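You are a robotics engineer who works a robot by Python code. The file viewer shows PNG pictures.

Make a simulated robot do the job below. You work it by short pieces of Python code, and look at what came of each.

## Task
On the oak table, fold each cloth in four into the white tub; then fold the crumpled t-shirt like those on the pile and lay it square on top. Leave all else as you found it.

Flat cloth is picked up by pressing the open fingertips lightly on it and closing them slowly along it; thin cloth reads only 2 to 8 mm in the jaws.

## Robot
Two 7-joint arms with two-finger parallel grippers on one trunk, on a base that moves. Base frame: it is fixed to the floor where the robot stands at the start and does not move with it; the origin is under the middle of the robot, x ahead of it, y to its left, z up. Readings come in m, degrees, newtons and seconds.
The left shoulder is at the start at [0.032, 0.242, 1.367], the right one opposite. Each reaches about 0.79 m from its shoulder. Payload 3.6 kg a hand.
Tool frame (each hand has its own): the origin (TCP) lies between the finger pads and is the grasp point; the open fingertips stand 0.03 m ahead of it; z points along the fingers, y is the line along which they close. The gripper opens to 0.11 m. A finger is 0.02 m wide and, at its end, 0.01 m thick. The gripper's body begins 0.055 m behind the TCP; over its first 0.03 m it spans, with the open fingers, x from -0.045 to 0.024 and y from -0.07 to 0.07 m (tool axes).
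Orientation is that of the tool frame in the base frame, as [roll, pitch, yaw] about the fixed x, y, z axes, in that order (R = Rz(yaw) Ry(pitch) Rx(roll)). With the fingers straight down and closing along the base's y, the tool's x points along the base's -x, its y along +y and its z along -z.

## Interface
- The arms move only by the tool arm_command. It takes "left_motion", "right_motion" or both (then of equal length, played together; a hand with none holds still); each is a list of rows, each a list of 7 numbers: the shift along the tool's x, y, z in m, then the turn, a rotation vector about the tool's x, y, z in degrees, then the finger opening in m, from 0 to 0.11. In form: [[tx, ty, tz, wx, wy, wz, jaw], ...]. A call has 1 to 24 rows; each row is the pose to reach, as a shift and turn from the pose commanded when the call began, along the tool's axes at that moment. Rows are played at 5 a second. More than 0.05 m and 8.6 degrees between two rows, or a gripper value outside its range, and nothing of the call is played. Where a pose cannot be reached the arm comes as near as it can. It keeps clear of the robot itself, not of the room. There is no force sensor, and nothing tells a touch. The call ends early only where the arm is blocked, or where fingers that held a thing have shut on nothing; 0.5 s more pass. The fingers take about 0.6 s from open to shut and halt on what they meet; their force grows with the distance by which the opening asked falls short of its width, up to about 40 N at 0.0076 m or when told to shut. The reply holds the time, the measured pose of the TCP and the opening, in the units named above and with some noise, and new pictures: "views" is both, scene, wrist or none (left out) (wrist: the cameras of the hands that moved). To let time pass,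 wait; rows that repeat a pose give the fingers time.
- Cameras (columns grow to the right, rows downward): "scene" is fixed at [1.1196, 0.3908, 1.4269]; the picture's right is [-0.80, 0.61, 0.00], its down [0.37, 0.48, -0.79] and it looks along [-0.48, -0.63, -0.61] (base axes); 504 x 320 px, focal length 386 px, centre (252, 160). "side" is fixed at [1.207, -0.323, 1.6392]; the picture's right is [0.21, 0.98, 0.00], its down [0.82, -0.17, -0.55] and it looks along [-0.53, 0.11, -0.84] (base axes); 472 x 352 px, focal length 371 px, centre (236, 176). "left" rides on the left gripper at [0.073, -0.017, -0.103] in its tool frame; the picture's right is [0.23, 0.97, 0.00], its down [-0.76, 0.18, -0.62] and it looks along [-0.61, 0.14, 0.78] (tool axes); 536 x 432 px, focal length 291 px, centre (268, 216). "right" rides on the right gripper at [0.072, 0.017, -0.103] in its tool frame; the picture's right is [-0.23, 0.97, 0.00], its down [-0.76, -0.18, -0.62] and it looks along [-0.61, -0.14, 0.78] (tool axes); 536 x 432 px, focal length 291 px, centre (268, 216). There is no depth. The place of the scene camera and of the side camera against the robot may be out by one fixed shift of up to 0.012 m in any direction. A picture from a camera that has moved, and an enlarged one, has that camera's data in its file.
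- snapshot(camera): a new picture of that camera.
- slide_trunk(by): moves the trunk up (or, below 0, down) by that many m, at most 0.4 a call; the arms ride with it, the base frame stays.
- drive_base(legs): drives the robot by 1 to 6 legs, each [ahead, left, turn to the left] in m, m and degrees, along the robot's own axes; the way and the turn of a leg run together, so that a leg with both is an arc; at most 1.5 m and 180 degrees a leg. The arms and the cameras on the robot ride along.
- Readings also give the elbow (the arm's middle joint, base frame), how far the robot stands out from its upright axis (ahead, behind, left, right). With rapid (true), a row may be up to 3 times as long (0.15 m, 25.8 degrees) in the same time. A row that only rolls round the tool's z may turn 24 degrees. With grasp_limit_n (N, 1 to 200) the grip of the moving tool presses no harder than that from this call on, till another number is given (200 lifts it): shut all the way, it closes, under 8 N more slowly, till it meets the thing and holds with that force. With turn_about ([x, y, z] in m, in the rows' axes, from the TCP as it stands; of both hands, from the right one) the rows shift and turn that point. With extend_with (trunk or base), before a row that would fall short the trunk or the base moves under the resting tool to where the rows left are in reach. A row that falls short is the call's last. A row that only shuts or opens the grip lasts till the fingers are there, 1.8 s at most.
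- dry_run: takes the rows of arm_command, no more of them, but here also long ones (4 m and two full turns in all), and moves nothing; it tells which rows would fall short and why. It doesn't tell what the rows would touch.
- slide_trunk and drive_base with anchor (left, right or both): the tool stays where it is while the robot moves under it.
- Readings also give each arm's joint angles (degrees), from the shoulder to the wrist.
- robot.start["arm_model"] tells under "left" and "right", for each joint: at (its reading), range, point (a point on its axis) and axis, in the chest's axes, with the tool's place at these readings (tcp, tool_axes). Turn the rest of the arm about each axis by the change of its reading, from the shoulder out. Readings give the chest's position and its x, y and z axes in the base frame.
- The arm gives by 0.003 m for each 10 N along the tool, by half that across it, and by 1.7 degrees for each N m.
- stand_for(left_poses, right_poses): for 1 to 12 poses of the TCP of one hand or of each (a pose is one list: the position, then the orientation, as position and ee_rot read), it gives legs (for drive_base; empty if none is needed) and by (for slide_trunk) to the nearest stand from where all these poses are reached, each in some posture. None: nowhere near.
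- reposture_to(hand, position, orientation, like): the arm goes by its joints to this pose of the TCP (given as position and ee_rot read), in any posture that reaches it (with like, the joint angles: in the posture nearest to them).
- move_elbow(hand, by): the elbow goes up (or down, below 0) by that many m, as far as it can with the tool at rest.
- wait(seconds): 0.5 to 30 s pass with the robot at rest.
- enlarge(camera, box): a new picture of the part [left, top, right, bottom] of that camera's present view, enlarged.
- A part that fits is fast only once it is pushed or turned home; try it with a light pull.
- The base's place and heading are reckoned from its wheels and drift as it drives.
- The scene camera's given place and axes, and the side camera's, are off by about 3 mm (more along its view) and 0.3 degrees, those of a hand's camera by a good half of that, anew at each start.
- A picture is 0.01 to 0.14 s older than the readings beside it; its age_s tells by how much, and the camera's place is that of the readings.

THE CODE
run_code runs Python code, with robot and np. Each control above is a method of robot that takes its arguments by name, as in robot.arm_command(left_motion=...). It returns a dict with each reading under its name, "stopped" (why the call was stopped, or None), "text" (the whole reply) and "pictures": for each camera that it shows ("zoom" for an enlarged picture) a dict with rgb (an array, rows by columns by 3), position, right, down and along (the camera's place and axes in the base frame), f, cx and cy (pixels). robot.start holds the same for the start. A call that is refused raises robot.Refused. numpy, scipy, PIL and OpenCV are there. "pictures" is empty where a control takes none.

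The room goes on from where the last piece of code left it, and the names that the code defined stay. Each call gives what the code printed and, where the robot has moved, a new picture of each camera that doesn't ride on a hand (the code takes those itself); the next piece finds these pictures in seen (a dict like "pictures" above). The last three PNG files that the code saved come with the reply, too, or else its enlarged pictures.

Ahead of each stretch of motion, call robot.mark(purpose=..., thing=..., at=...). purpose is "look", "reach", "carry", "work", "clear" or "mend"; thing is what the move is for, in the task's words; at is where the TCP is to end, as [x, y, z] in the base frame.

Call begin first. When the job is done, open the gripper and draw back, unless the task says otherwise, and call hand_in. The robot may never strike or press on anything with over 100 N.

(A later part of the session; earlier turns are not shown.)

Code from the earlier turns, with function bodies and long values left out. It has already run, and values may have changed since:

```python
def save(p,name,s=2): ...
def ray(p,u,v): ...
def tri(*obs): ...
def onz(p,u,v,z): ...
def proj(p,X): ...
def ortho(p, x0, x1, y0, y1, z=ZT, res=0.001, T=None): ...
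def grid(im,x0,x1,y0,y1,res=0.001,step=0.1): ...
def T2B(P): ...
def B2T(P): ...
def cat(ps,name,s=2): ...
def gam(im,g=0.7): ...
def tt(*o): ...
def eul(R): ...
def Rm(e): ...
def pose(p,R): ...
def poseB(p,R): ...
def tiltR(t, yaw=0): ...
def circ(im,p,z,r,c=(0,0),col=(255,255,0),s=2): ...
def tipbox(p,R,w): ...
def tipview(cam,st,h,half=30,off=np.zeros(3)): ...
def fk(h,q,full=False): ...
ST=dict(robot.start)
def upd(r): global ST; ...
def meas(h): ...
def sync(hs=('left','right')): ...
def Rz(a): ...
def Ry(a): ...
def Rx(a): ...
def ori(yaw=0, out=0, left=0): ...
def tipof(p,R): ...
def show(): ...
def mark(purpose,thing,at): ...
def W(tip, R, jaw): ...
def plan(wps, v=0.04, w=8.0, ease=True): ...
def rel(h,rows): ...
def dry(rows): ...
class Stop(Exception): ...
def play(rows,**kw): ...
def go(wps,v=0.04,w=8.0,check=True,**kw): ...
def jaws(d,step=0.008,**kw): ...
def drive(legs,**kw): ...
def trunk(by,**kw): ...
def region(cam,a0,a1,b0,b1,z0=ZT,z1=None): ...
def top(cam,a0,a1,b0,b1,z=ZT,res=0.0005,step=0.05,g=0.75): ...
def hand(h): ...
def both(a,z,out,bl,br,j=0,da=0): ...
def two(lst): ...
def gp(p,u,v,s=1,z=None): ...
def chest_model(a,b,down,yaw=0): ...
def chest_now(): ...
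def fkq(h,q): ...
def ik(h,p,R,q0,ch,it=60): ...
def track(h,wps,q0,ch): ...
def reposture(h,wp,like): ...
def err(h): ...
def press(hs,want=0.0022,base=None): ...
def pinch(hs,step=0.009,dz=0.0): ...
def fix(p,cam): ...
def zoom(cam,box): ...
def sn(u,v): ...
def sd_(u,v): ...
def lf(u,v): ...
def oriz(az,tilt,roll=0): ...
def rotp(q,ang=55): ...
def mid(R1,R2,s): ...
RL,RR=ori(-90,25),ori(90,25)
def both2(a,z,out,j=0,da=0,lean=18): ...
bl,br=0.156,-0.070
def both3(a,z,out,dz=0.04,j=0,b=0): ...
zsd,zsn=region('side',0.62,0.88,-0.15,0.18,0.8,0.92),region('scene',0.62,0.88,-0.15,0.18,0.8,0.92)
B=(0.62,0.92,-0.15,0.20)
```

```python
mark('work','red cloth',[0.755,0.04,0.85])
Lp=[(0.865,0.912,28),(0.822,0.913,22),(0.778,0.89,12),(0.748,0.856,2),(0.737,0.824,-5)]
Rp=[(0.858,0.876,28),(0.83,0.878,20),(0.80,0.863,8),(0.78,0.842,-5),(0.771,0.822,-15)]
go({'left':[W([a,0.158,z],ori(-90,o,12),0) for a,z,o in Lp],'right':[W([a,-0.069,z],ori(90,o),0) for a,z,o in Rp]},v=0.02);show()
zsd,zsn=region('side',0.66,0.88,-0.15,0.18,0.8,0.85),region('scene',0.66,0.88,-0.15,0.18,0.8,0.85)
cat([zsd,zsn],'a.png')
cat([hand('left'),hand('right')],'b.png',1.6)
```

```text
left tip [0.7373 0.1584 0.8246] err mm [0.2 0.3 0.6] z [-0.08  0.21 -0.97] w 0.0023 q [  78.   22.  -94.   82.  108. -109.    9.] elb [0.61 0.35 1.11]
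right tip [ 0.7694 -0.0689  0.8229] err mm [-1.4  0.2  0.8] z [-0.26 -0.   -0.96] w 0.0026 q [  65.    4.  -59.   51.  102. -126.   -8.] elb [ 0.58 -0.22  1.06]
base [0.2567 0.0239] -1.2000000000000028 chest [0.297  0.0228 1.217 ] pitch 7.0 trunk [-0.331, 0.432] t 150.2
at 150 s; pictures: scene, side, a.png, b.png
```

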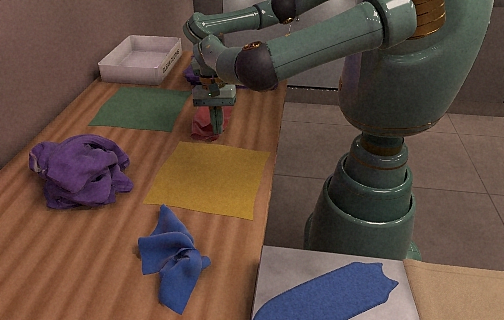

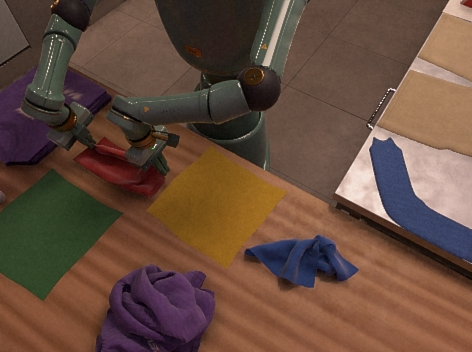

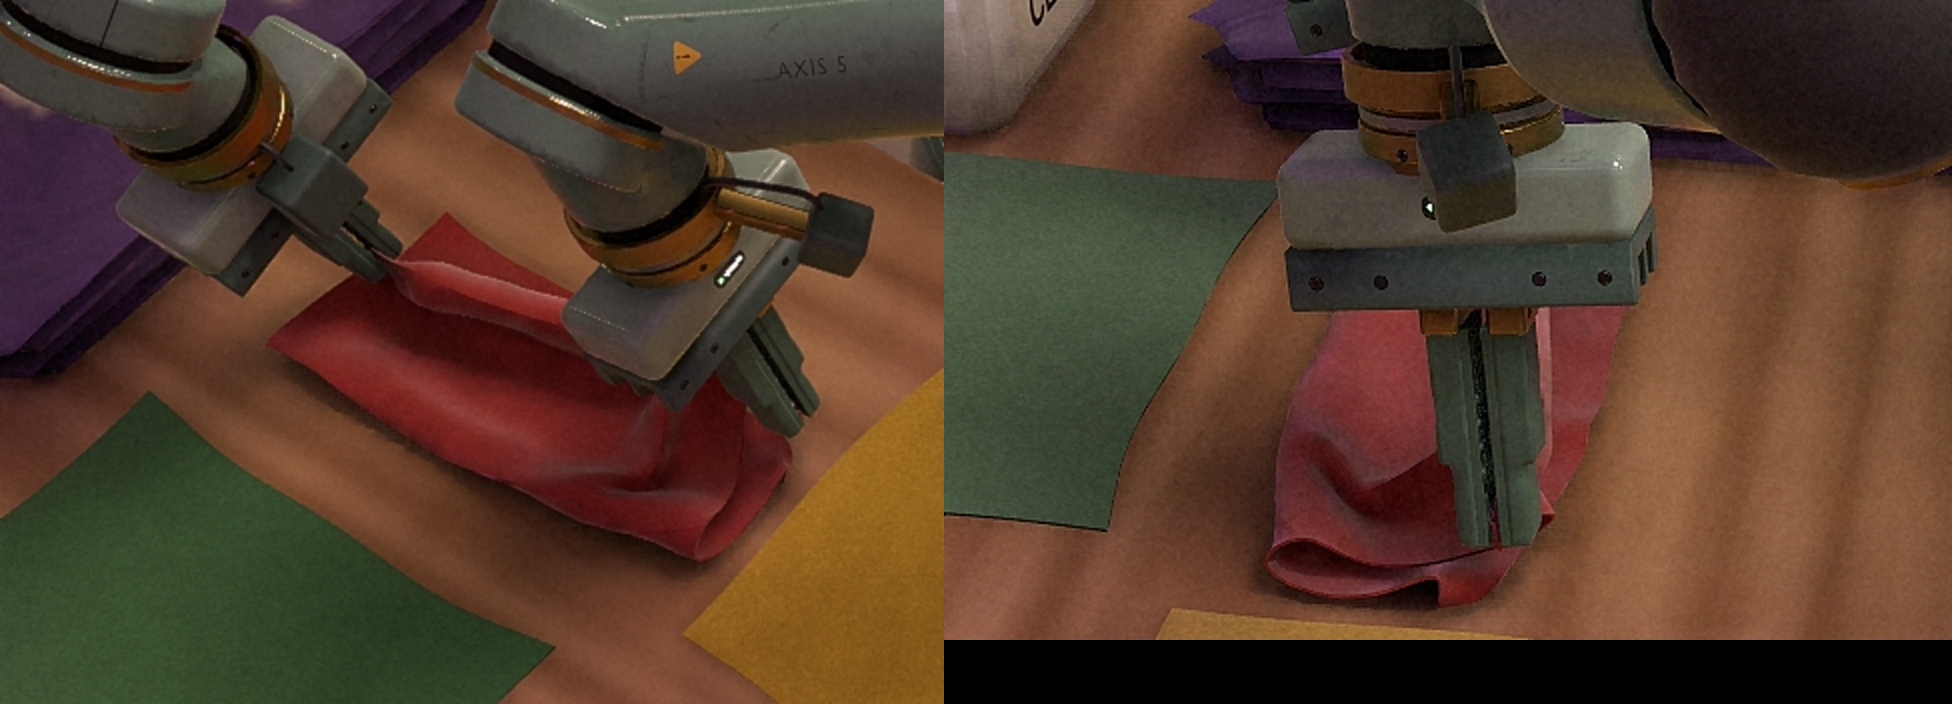

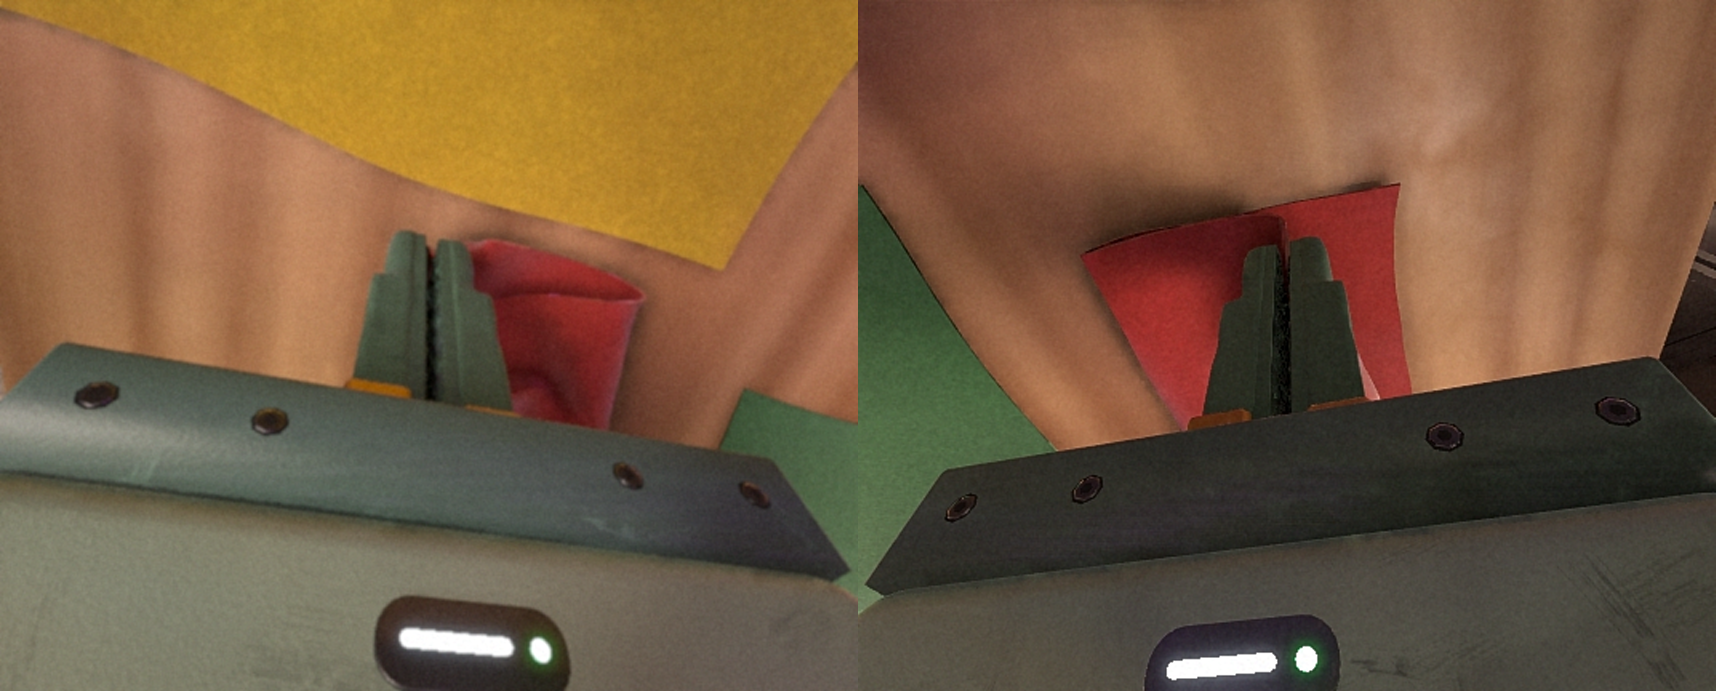

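```python
mark('clear','red cloth',[0.74,0.04,0.93])
go({'left':[W([0.735,0.16,0.824],ori(-90,-5,12),0.02),W([0.735,0.162,0.828],ori(-90,-5,12),0.05),W([0.74,0.19,0.91],ori(-90,0,0),0.05)],
    'right':[W([0.766,-0.069,0.824],ori(90,-15),0.02),W([0.764,-0.069,0.83],ori(90,-15),0.05),W([0.76,-0.10,0.91],ori(90,0),0.05)]},v=[0.003,0.003,0.025]);show()
zsd,zsn=region('side',0.68,0.87,-0.12,0.18,0.8,0.83),region('scene',0.68,0.87,-0.12,0.18,0.8,0.83)
cat([zsd,zsn],'a.png')
hl,hr=hand('left'),hand('right')
cat([hl,hr],'b.png',1.6)
```

```text
left tip [0.7407 0.1897 0.9104] err mm [ 0.7 -0.6  0.4] z [ 0.    0.01 -1.  ] w 0.0505 q [  83.   38.  -86.   99.  111. -106.    6.] elb [0.58 0.43 1.15]
right tip [ 0.7585 -0.1009  0.9106] err mm [-1.3 -0.9  0.6] z [-0.01  0.   -1.  ] w 0.0498 q [  66.   22.  -61.   89.  109. -132.   13.] elb [ 0.57 -0.32  1.07]
base [0.2567 0.0239] -1.2000000000000028 chest [0.2973 0.023  1.2169] pitch 7.0 trunk [-0.331, 0.432] t 152.8
at 153 s; pictures: scene, side, a.png, b.png
```

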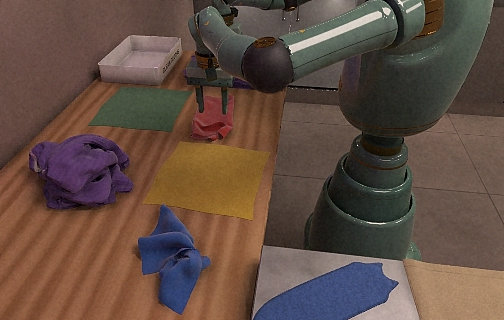

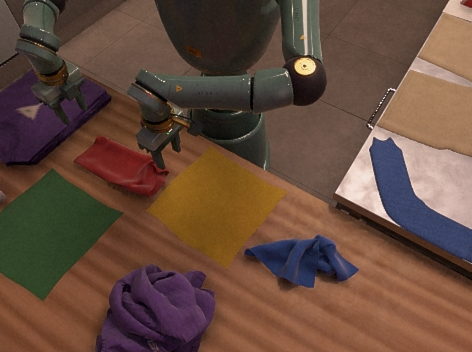

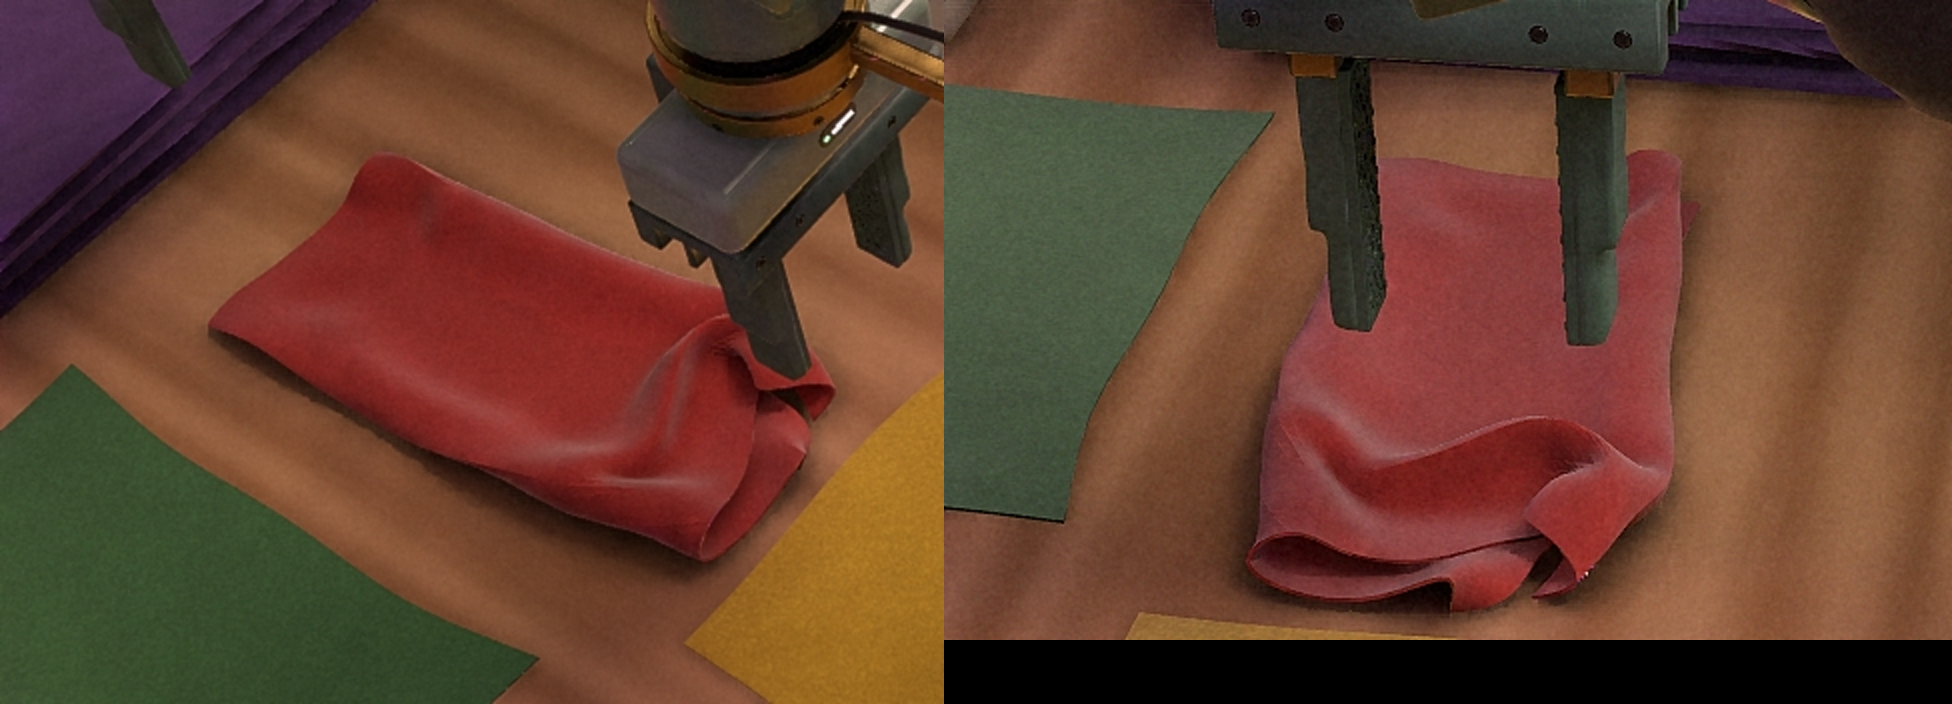

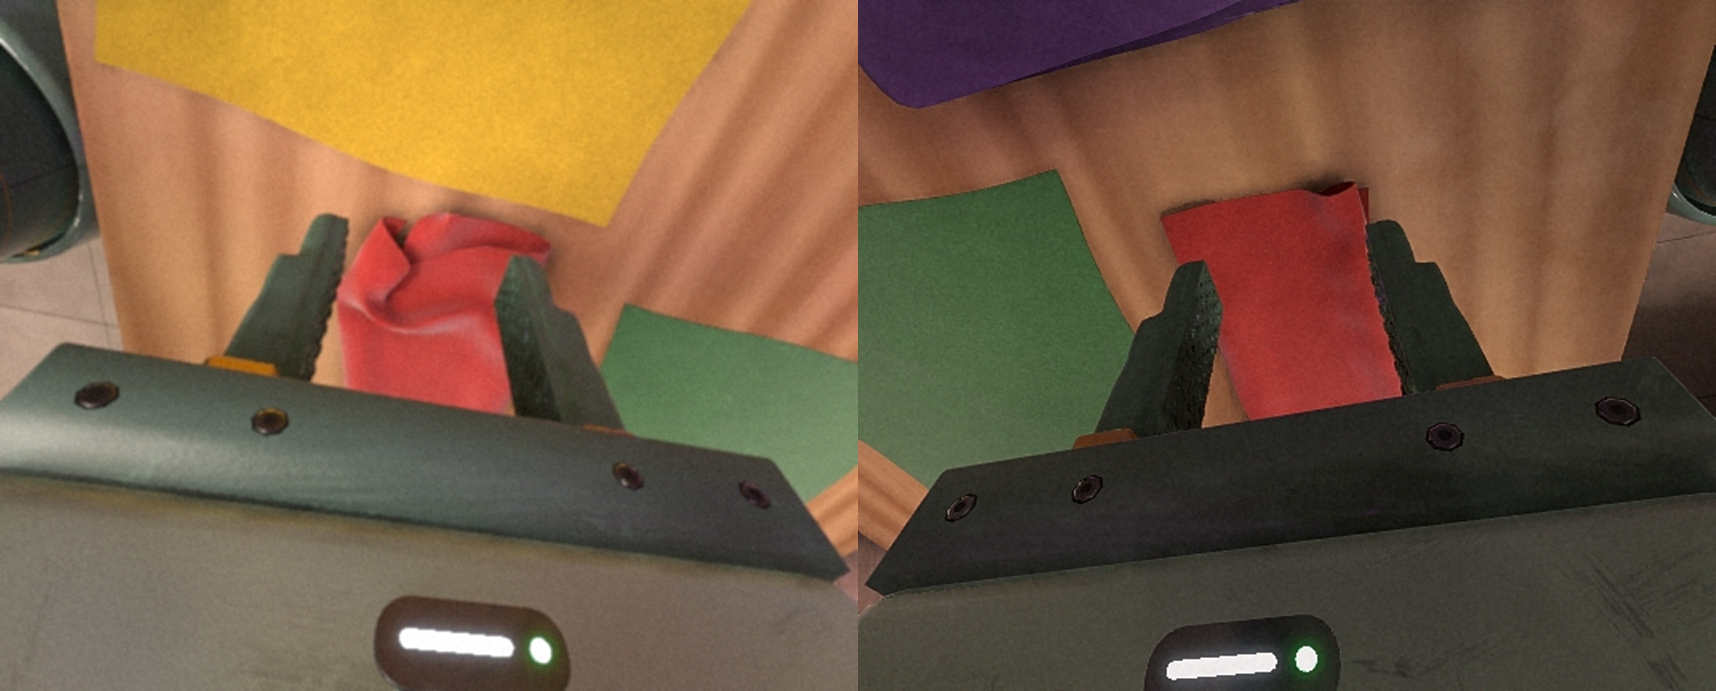

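```python
B=(0.68,0.88,-0.12,0.20)
cat([top(hl,*B,z=0.803),top(hr,*B,z=0.803),top(zsd,*B,z=0.803)],'c.png',1)
flip=[W([0.78,-0.075,0.803],ori(-90,0,33),0),W([0.78,-0.04,0.88],ori(-90,0,10),0),W([0.78,0.04,0.92],ori(-90,0,-20),0),W([0.78,0.12,0.88],ori(-90,0,-45),0),W([0.78,0.15,0.835],ori(-90,0,-55),0)]
tub=[W([0.78,0.04,0.80],ori(0,20),0),W([0.85,-0.05,0.98],ori(0,20),0),W([1.09,-0.26,0.99],ori(0,20),0),W([1.09,-0.38,0.82],ori(0,20),0),W([1.09,-0.16,0.82],ori(0,20),0)]
for a,b,d in ((0.35,-0.08,0.25),(0.35,-0.05,0.25)):
    print(a,b,d)
    track('left',flip,ST['left_joint angles'],chest_model(a,b,d));track('right',tub,ST['right_joint angles'],chest_model(a,b,d))
```

```text
0.35 -0.08 0.25
   [ 0.78  -0.075  0.803] [  96.  -11. -109.   73.  136. -131.   43.] err 0.000 elb [0.73 0.07 1.08]
   [ 0.78 -0.04  0.88] [ 100.   14.  -93.  101.  130. -120.   38.] err 0.000 elb [0.74 0.21 1.11]
   [0.78 0.04 0.92] [  84.   46.  -68.  119.  124. -103.   13.] err 0.000 elb [0.66 0.37 1.06]
   [0.78 0.12 0.88] [ 55.  67. -50. 114. 132. -78. -35.] err 0.000 elb [0.54 0.44 1.03]
   [0.78  0.15  0.835] [ 43.  68. -47. 103. 144. -73. -59.] err 0.000 elb [0.52 0.44 1.01]
   [0.78 0.04 0.8 ] [  68.   -9.  -79.   89.   83. -129.  133.] err 0.000 elb [ 0.69 -0.24  0.96]
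   [ 0.85 -0.05  0.98] [  90.    3.  -65.   96.  120. -148.  140.] err 0.000 elb [ 0.74 -0.31  1.07]
   [ 1.09 -0.26  0.99] [  96.    1.  -29.   29.   63. -112.   49.] err 0.000 elb [ 0.74 -0.31  1.12]
   [ 1.09 -0.38  0.82] [ 80.  13. -31.  29.  58. -88.  28.] err 0.000 elb [ 0.73 -0.38  1.03]
   [ 1.09 -0.16  0.82] [ 83.  -8. -38.  24.  50. -87.  49.] err 0.014 elb [ 0.73 -0.23  1.08]
0.35 -0.05 0.25
   [ 0.78  -0.075  0.803] [  95.  -17. -109.   65.  137. -132.   41.] err 0.000 elb [0.72 0.07 1.08]
   [ 0.78 -0.04  0.88] [ 100.    8.  -93.   96.  130. -120.   39.] err 0.000 elb [0.74 0.21 1.11]
   [0.78 0.04 0.92] [  85.   41.  -70.  118.  122. -103.   17.] err 0.000 elb [0.68 0.38 1.06]
   [0.78 0.12 0.88] [ 55.  63. -50. 116. 127. -77. -29.] err 0.000 elb [0.56 0.46 1.01]
   [0.78  0.15  0.835] [ 42.  65. -46. 106. 138. -71. -53.] err 0.000 elb [0.53 0.46 0.99]
   [0.78 0.04 0.8 ] [  68.   -4.  -79.   96.   85. -131.  135.] err 0.000 elb [ 0.69 -0.24  0.95]
   [ 0.85 -0.05  0.98] [  90.    9.  -66.  101.  121. -146.  139.] err 0.000 elb [ 0.74 -0.31  1.07]
   [ 1.09 -0.26  0.99] [  95.    4.  -28.   32.   64. -113.   48.] err 0.000 elb [ 0.74 -0.3   1.11]
   [ 1.09 -0.38  0.82] [ 82.  14. -30.  23.  58. -85.  23.] err 0.000 elb [ 0.73 -0.35  1.04]
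   [ 1.09 -0.16  0.82] [ 89. -11. -37.   7.  50. -77.  38.] err 0.005 elb [ 0.73 -0.23  1.06]
at 153 s; pictures: c.png
```

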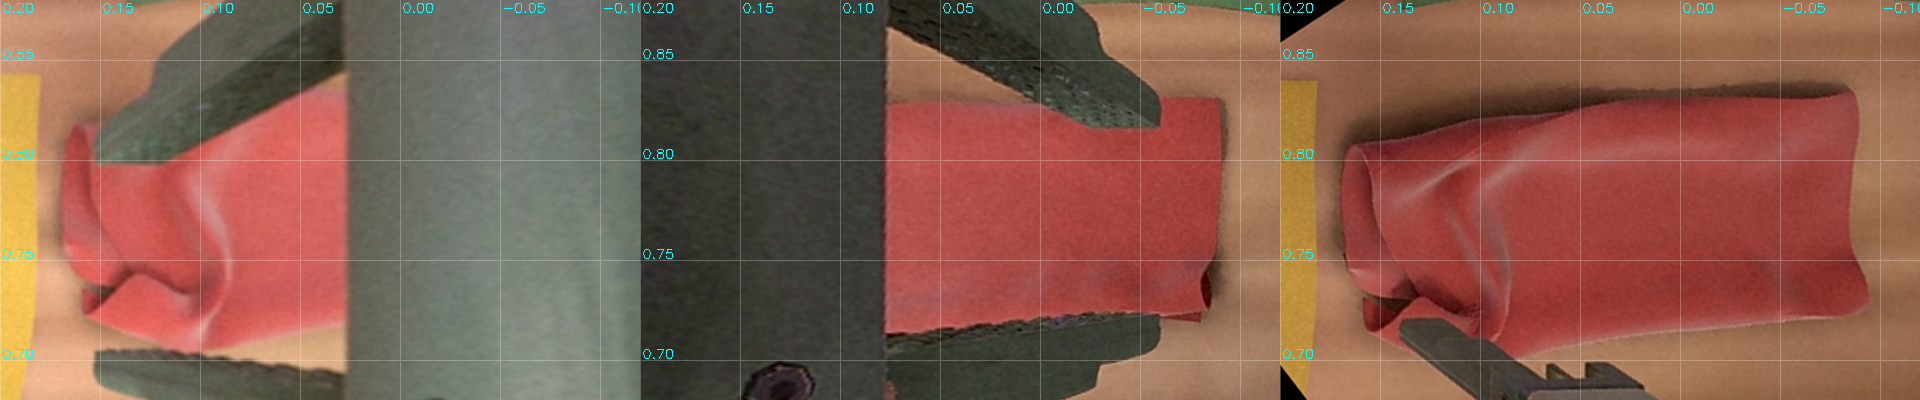

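```python
mark('mend','red cloth',[0.73,0.035,0.838])
PL=np.array([0.720,0.143]);PR=np.array([0.734,-0.070])
go({'left':[W([*PL,0.85],ori(-90),0.04),W([*PL,0.81],ori(-90),0.04)],'right':[W([*PR,0.85],ori(90),0.044),W([*PR,0.806],ori(90),0.044)]},v=[0.025,0.012])
zl,zr=zoom('left',[170,70,390,245]),zoom('right',[150,70,370,245])
cat([zl,zr],'b.png',1.6);show()
```

```text
left tip [0.7201 0.1439 0.8102] err mm [-0.   0.7  0.2] z [ 0.    0.01 -1.  ] w 0.0399 q [ 71.  30. -89.  93.  96. -96.   5.] elb [0.58 0.39 1.09]
right tip [ 0.732  -0.0704  0.8073] err mm [-1.9 -0.5  1.3] z [-0.  0. -1.] w 0.0436 q [  54.   17.  -61.   84.   88. -119.    4.] elb [ 0.54 -0.29  1.01]
base [0.2567 0.0239] -1.2000000000000028 chest [0.2968 0.0231 1.2172] pitch 7.0 trunk [-0.331, 0.432] t 154.8
at 155 s; pictures: scene, side, b.png
```

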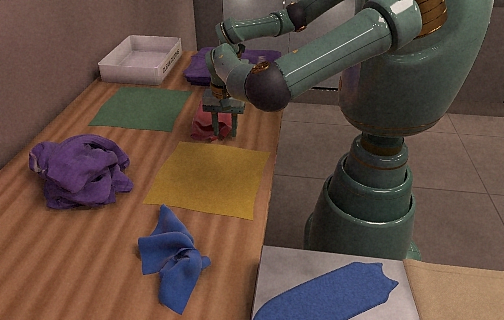

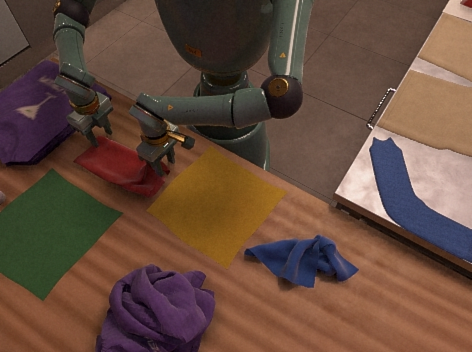

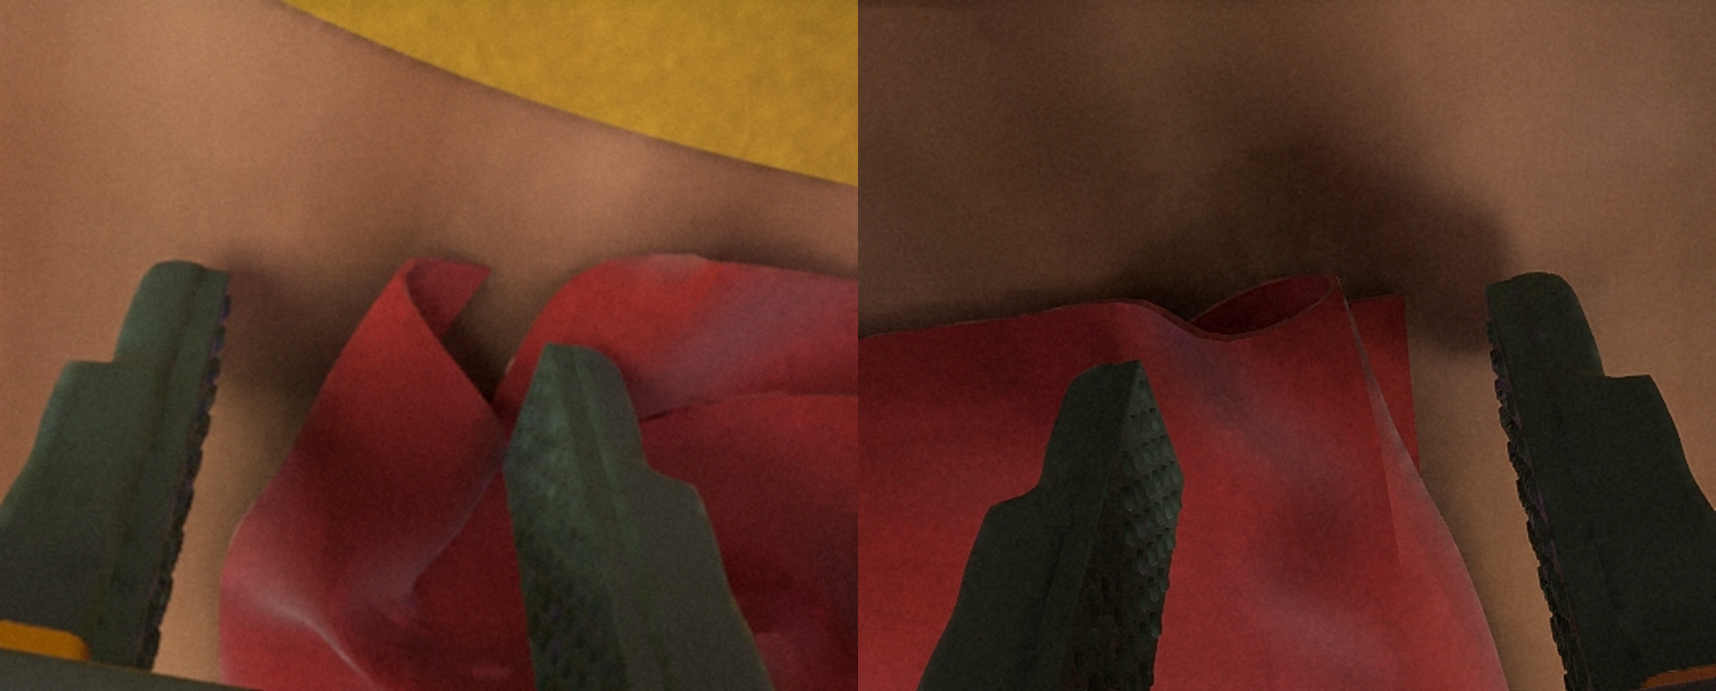

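```python
go({'left':[W([0.720,0.143,0.809],ori(-90),0.028)],'right':[W([0.736,-0.070,0.8035],ori(90),0.03)]},check=False)
pinch(['left','right'],step=0.01)
assert min(ST['left_width'],ST['right_width'])>0.001
go({'left':[W([0.74,0.145,0.88],ori(-90,5),0),W([0.74,0.149,0.97],ori(-90,18,8),0),W([0.70,0.151,1.06],ori(-90,25,12),0)],
    'right':[W([0.75,-0.070,0.875],ori(90,5),0),W([0.745,-0.070,0.96],ori(90,18),0),W([0.70,-0.070,1.045],ori(90,25),0)]},v=0.03);show()
cat([region('side',0.62,0.8,-0.13,0.18,0.8,1.10),region('scene',0.62,0.8,-0.13,0.18,0.8,1.1)],'a.png')
cat([hand('left'),hand('right')],'b.png',1.6)
```

```text
pinch {'left': 0.0026, 'right': 0.0026} 166.5
left tip [0.6988 0.1497 1.0598] err mm [-1.2 -1.5 -0.2] z [ 0.42  0.19 -0.89] w 0.0026 q [ 109.   32.  -94.  125.  118. -123.   43.] elb [0.6  0.4  1.27]
right tip [ 0.6981 -0.0704  1.0459] err mm [-1.8 -0.5  1. ] z [ 0.42  0.   -0.91] w 0.0026 q [  82.   27.  -68.  124.  114. -139.   48.] elb [ 0.59 -0.34  1.15]
base [0.2567 0.0239] -1.2000000000000028 chest [0.2961 0.0225 1.2175] pitch 7.0 trunk [-0.331, 0.432] t 169.0
at 170 s; pictures: scene, side, a.png, b.png
```

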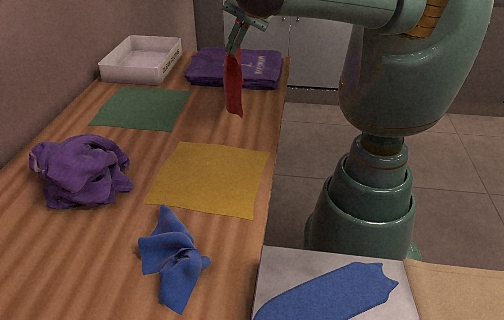

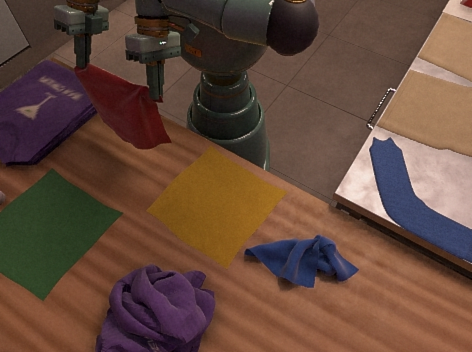

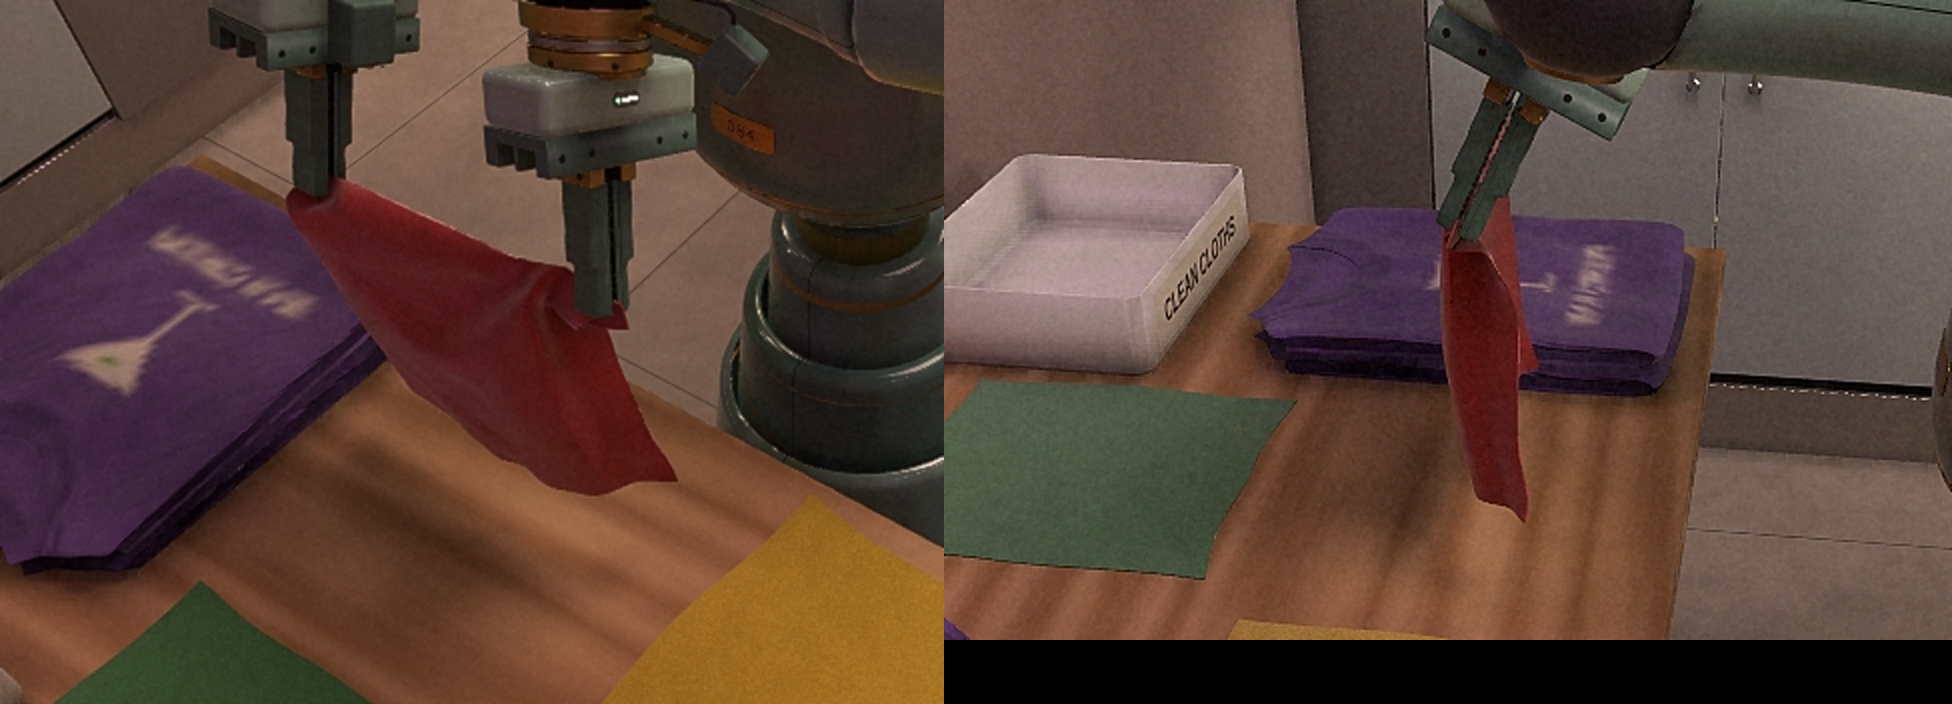

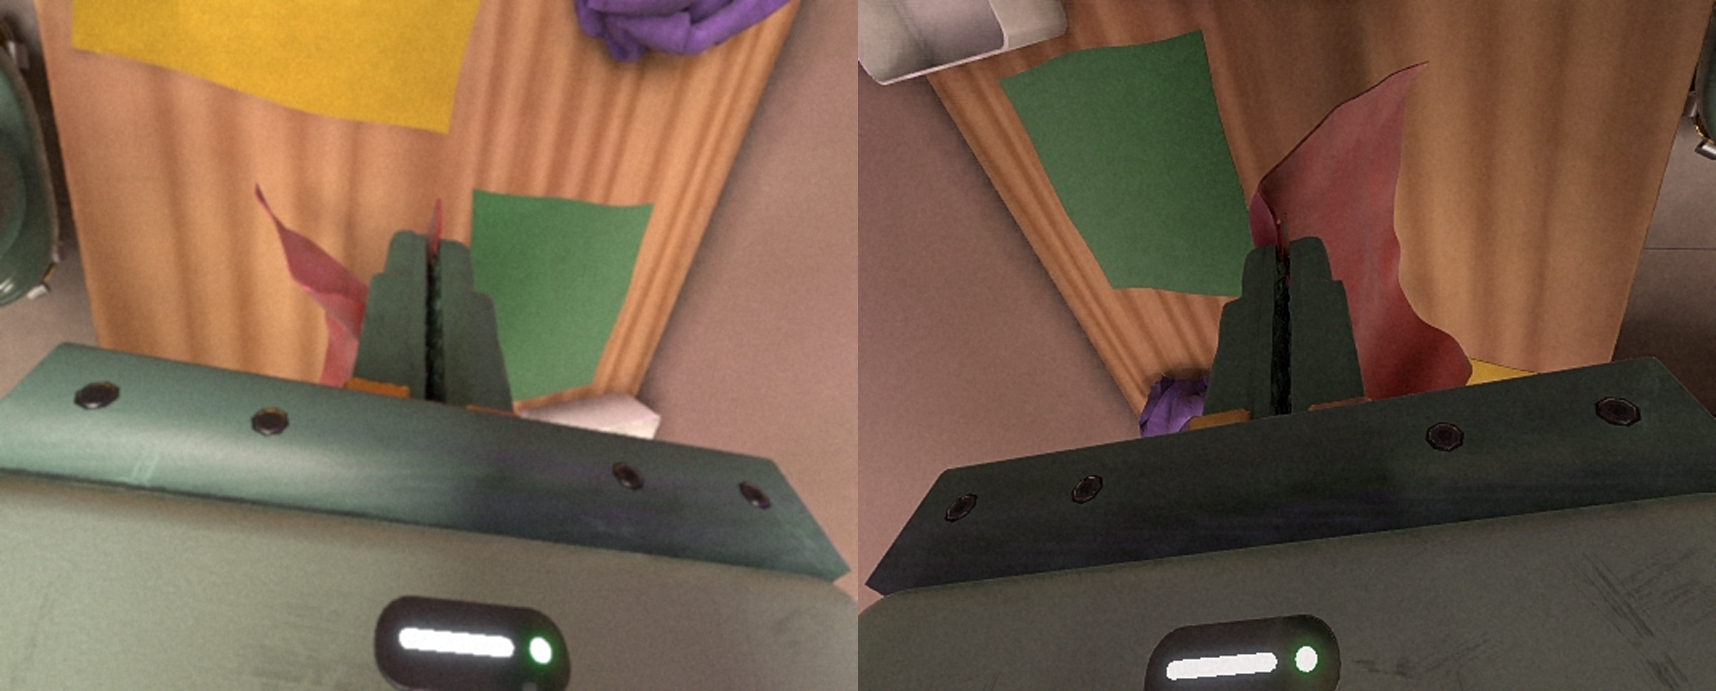

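```python
zsd,zsn=region('side',0.62,0.8,-0.13,0.18,0.8,1.10),region('scene',0.62,0.8,-0.13,0.18,0.8,1.1);hl,hr=hand('left'),hand('right')
print(tt((zsd,677/2,481/2),(zsn,(1525-944)/2,522/2),(hl,257/1.6,184/1.6)))
print(tt((zsn,(1535-944)/2,372/2),(hr,(1428-858)/1.6,62/1.6)))
```

```text
(array([0.6644, 0.1439, 0.869 ]), array([0.0058, 0.0082, 0.0131]))
(array([ 0.6881, -0.0876,  0.855 ]), array([0.0042, 0.0042]))
at 172 s; pictures: 330_zoom.png, 331_zoom.png
```

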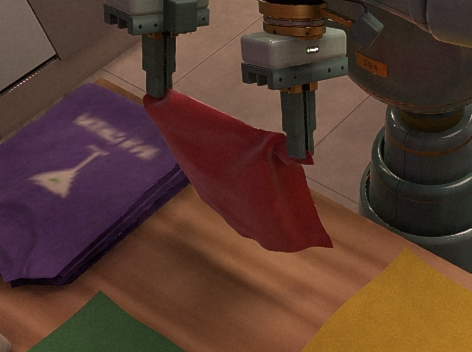

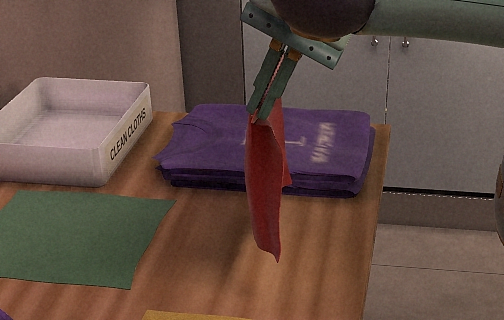

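```python
mark('work','red cloth',[0.84,0.04,0.89])
bl,br=0.151,-0.070
def both3(a,z,out,dz=0.015,j=0,b=0): return W([a,bl+b,z+dz],ori(-90,out,12),j),W([a,br+b,z],ori(90,out),j)
go(two([both3(0.685,1.02,25),both3(0.70,0.995,26),both3(0.745,0.967,28),both3(0.80,0.915,30),both3(0.852,0.852,30)]),v=0.022);show()
zsd,zsn=region('side',0.62,0.88,-0.15,0.18,0.8,0.88),region('scene',0.62,0.88,-0.15,0.18,0.8,0.88)
cat([zsd,zsn],'a.png')
B=(0.62,0.92,-0.15,0.20)
cat([top(zsd,*B),top(zsn,*B)],'c.png',1)
```

```text
left tip [0.8525 0.1508 0.8671] err mm [ 0.4 -0.3  0.1] z [ 0.5   0.18 -0.85] w 0.0026 q [ 78.  24. -93.  87.  68. -94.   8.] elb [0.6  0.36 1.12]
right tip [ 0.8502 -0.0705  0.8523] err mm [-1.6 -0.6  0.4] z [ 0.5   0.   -0.87] w 0.0026 q [ 59.  18. -65.  84.  56. -94.  -5.] elb [ 0.56 -0.29  1.03]
base [0.2567 0.0239] -1.2000000000000028 chest [0.2966 0.0227 1.2173] pitch 7.0 trunk [-0.331, 0.432] t 175.8
at 176 s; pictures: scene, side, a.png, c.png
```

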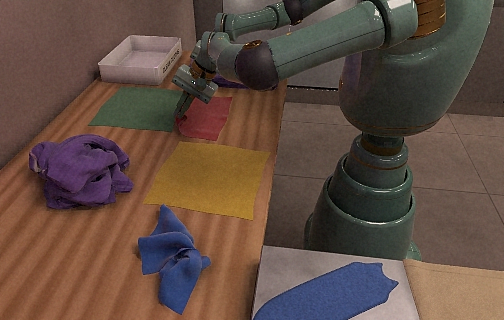

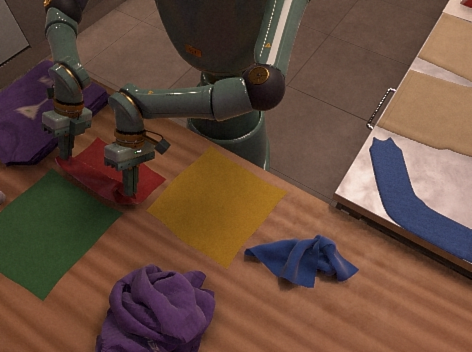

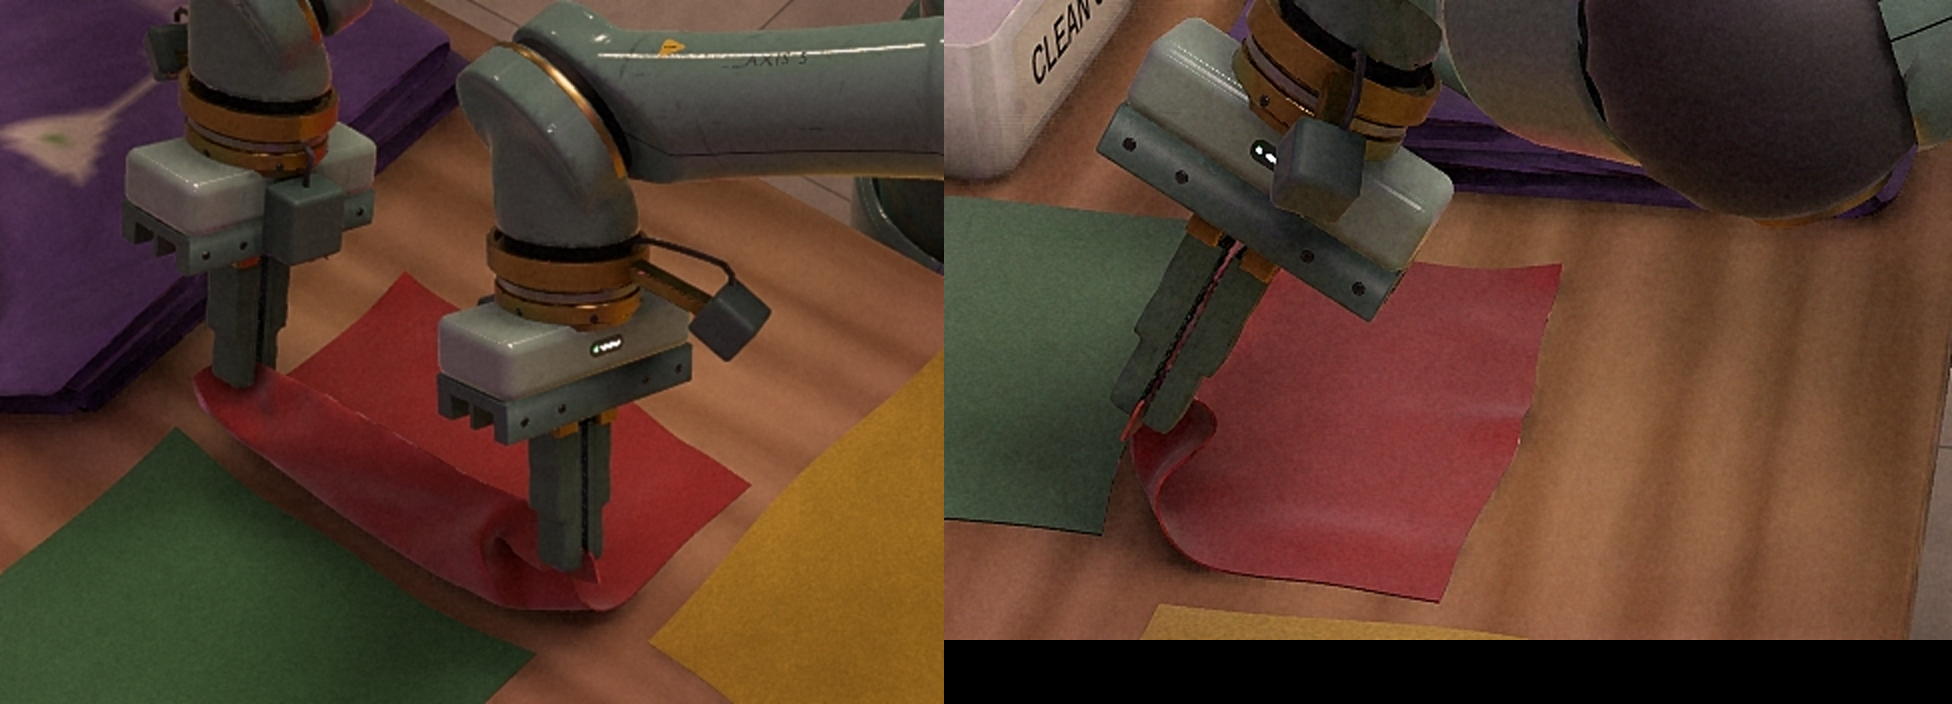

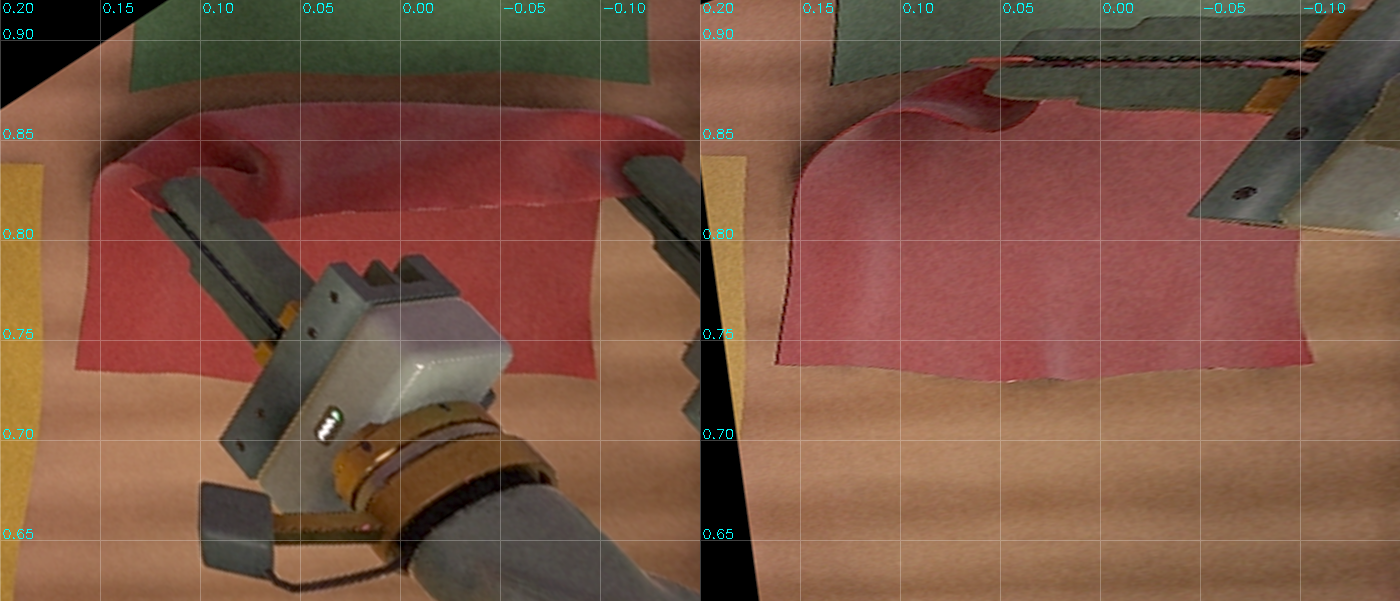

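```python
mark('work','red cloth',[0.775,0.04,0.855])
Lp=[(0.872,0.846,28),(0.84,0.846,20),(0.80,0.84,8),(0.768,0.83,0)]
Rp=[(0.868,0.834,28),(0.845,0.834,18),(0.82,0.83,2),(0.797,0.823,-15)]
go({'left':[W([a,0.153,z],ori(-90,o,12),0) for a,z,o in Lp],'right':[W([a,-0.070,z],ori(90,o),0) for a,z,o in Rp]},v=0.016);show()
zsd,zsn=region('side',0.68,0.9,-0.15,0.18,0.8,0.85),region('scene',0.68,0.9,-0.15,0.18,0.8,0.85)
cat([zsd,zsn],'a.png')
hl,hr=hand('left'),hand('right')
B=(0.68,0.90,-0.12,0.20)
cat([top(hl,*B,z=0.806),top(hr,*B,z=0.806),top(zsd,*B,z=0.806)],'c.png',1)
```

```text
left tip [0.7686 0.1522 0.8319] err mm [ 0.4 -0.9  1.9] z [ 0.01  0.21 -0.98] w 0.0026 q [  78.   20.  -92.   78.  102. -108.    6.] elb [0.61 0.34 1.11]
right tip [ 0.7953 -0.0693  0.8241] err mm [-1.6  0.6  1.1] z [-0.26  0.   -0.97] w 0.0026 q [  69.   -2.  -58.   35.   97. -120.  -19.] elb [ 0.59 -0.19  1.08]
base [0.2567 0.0239] -1.2000000000000028 chest [0.2966 0.0227 1.2173] pitch 7.0 trunk [-0.331, 0.432] t 178.3
at 179 s; pictures: scene, side, a.png, c.png
```

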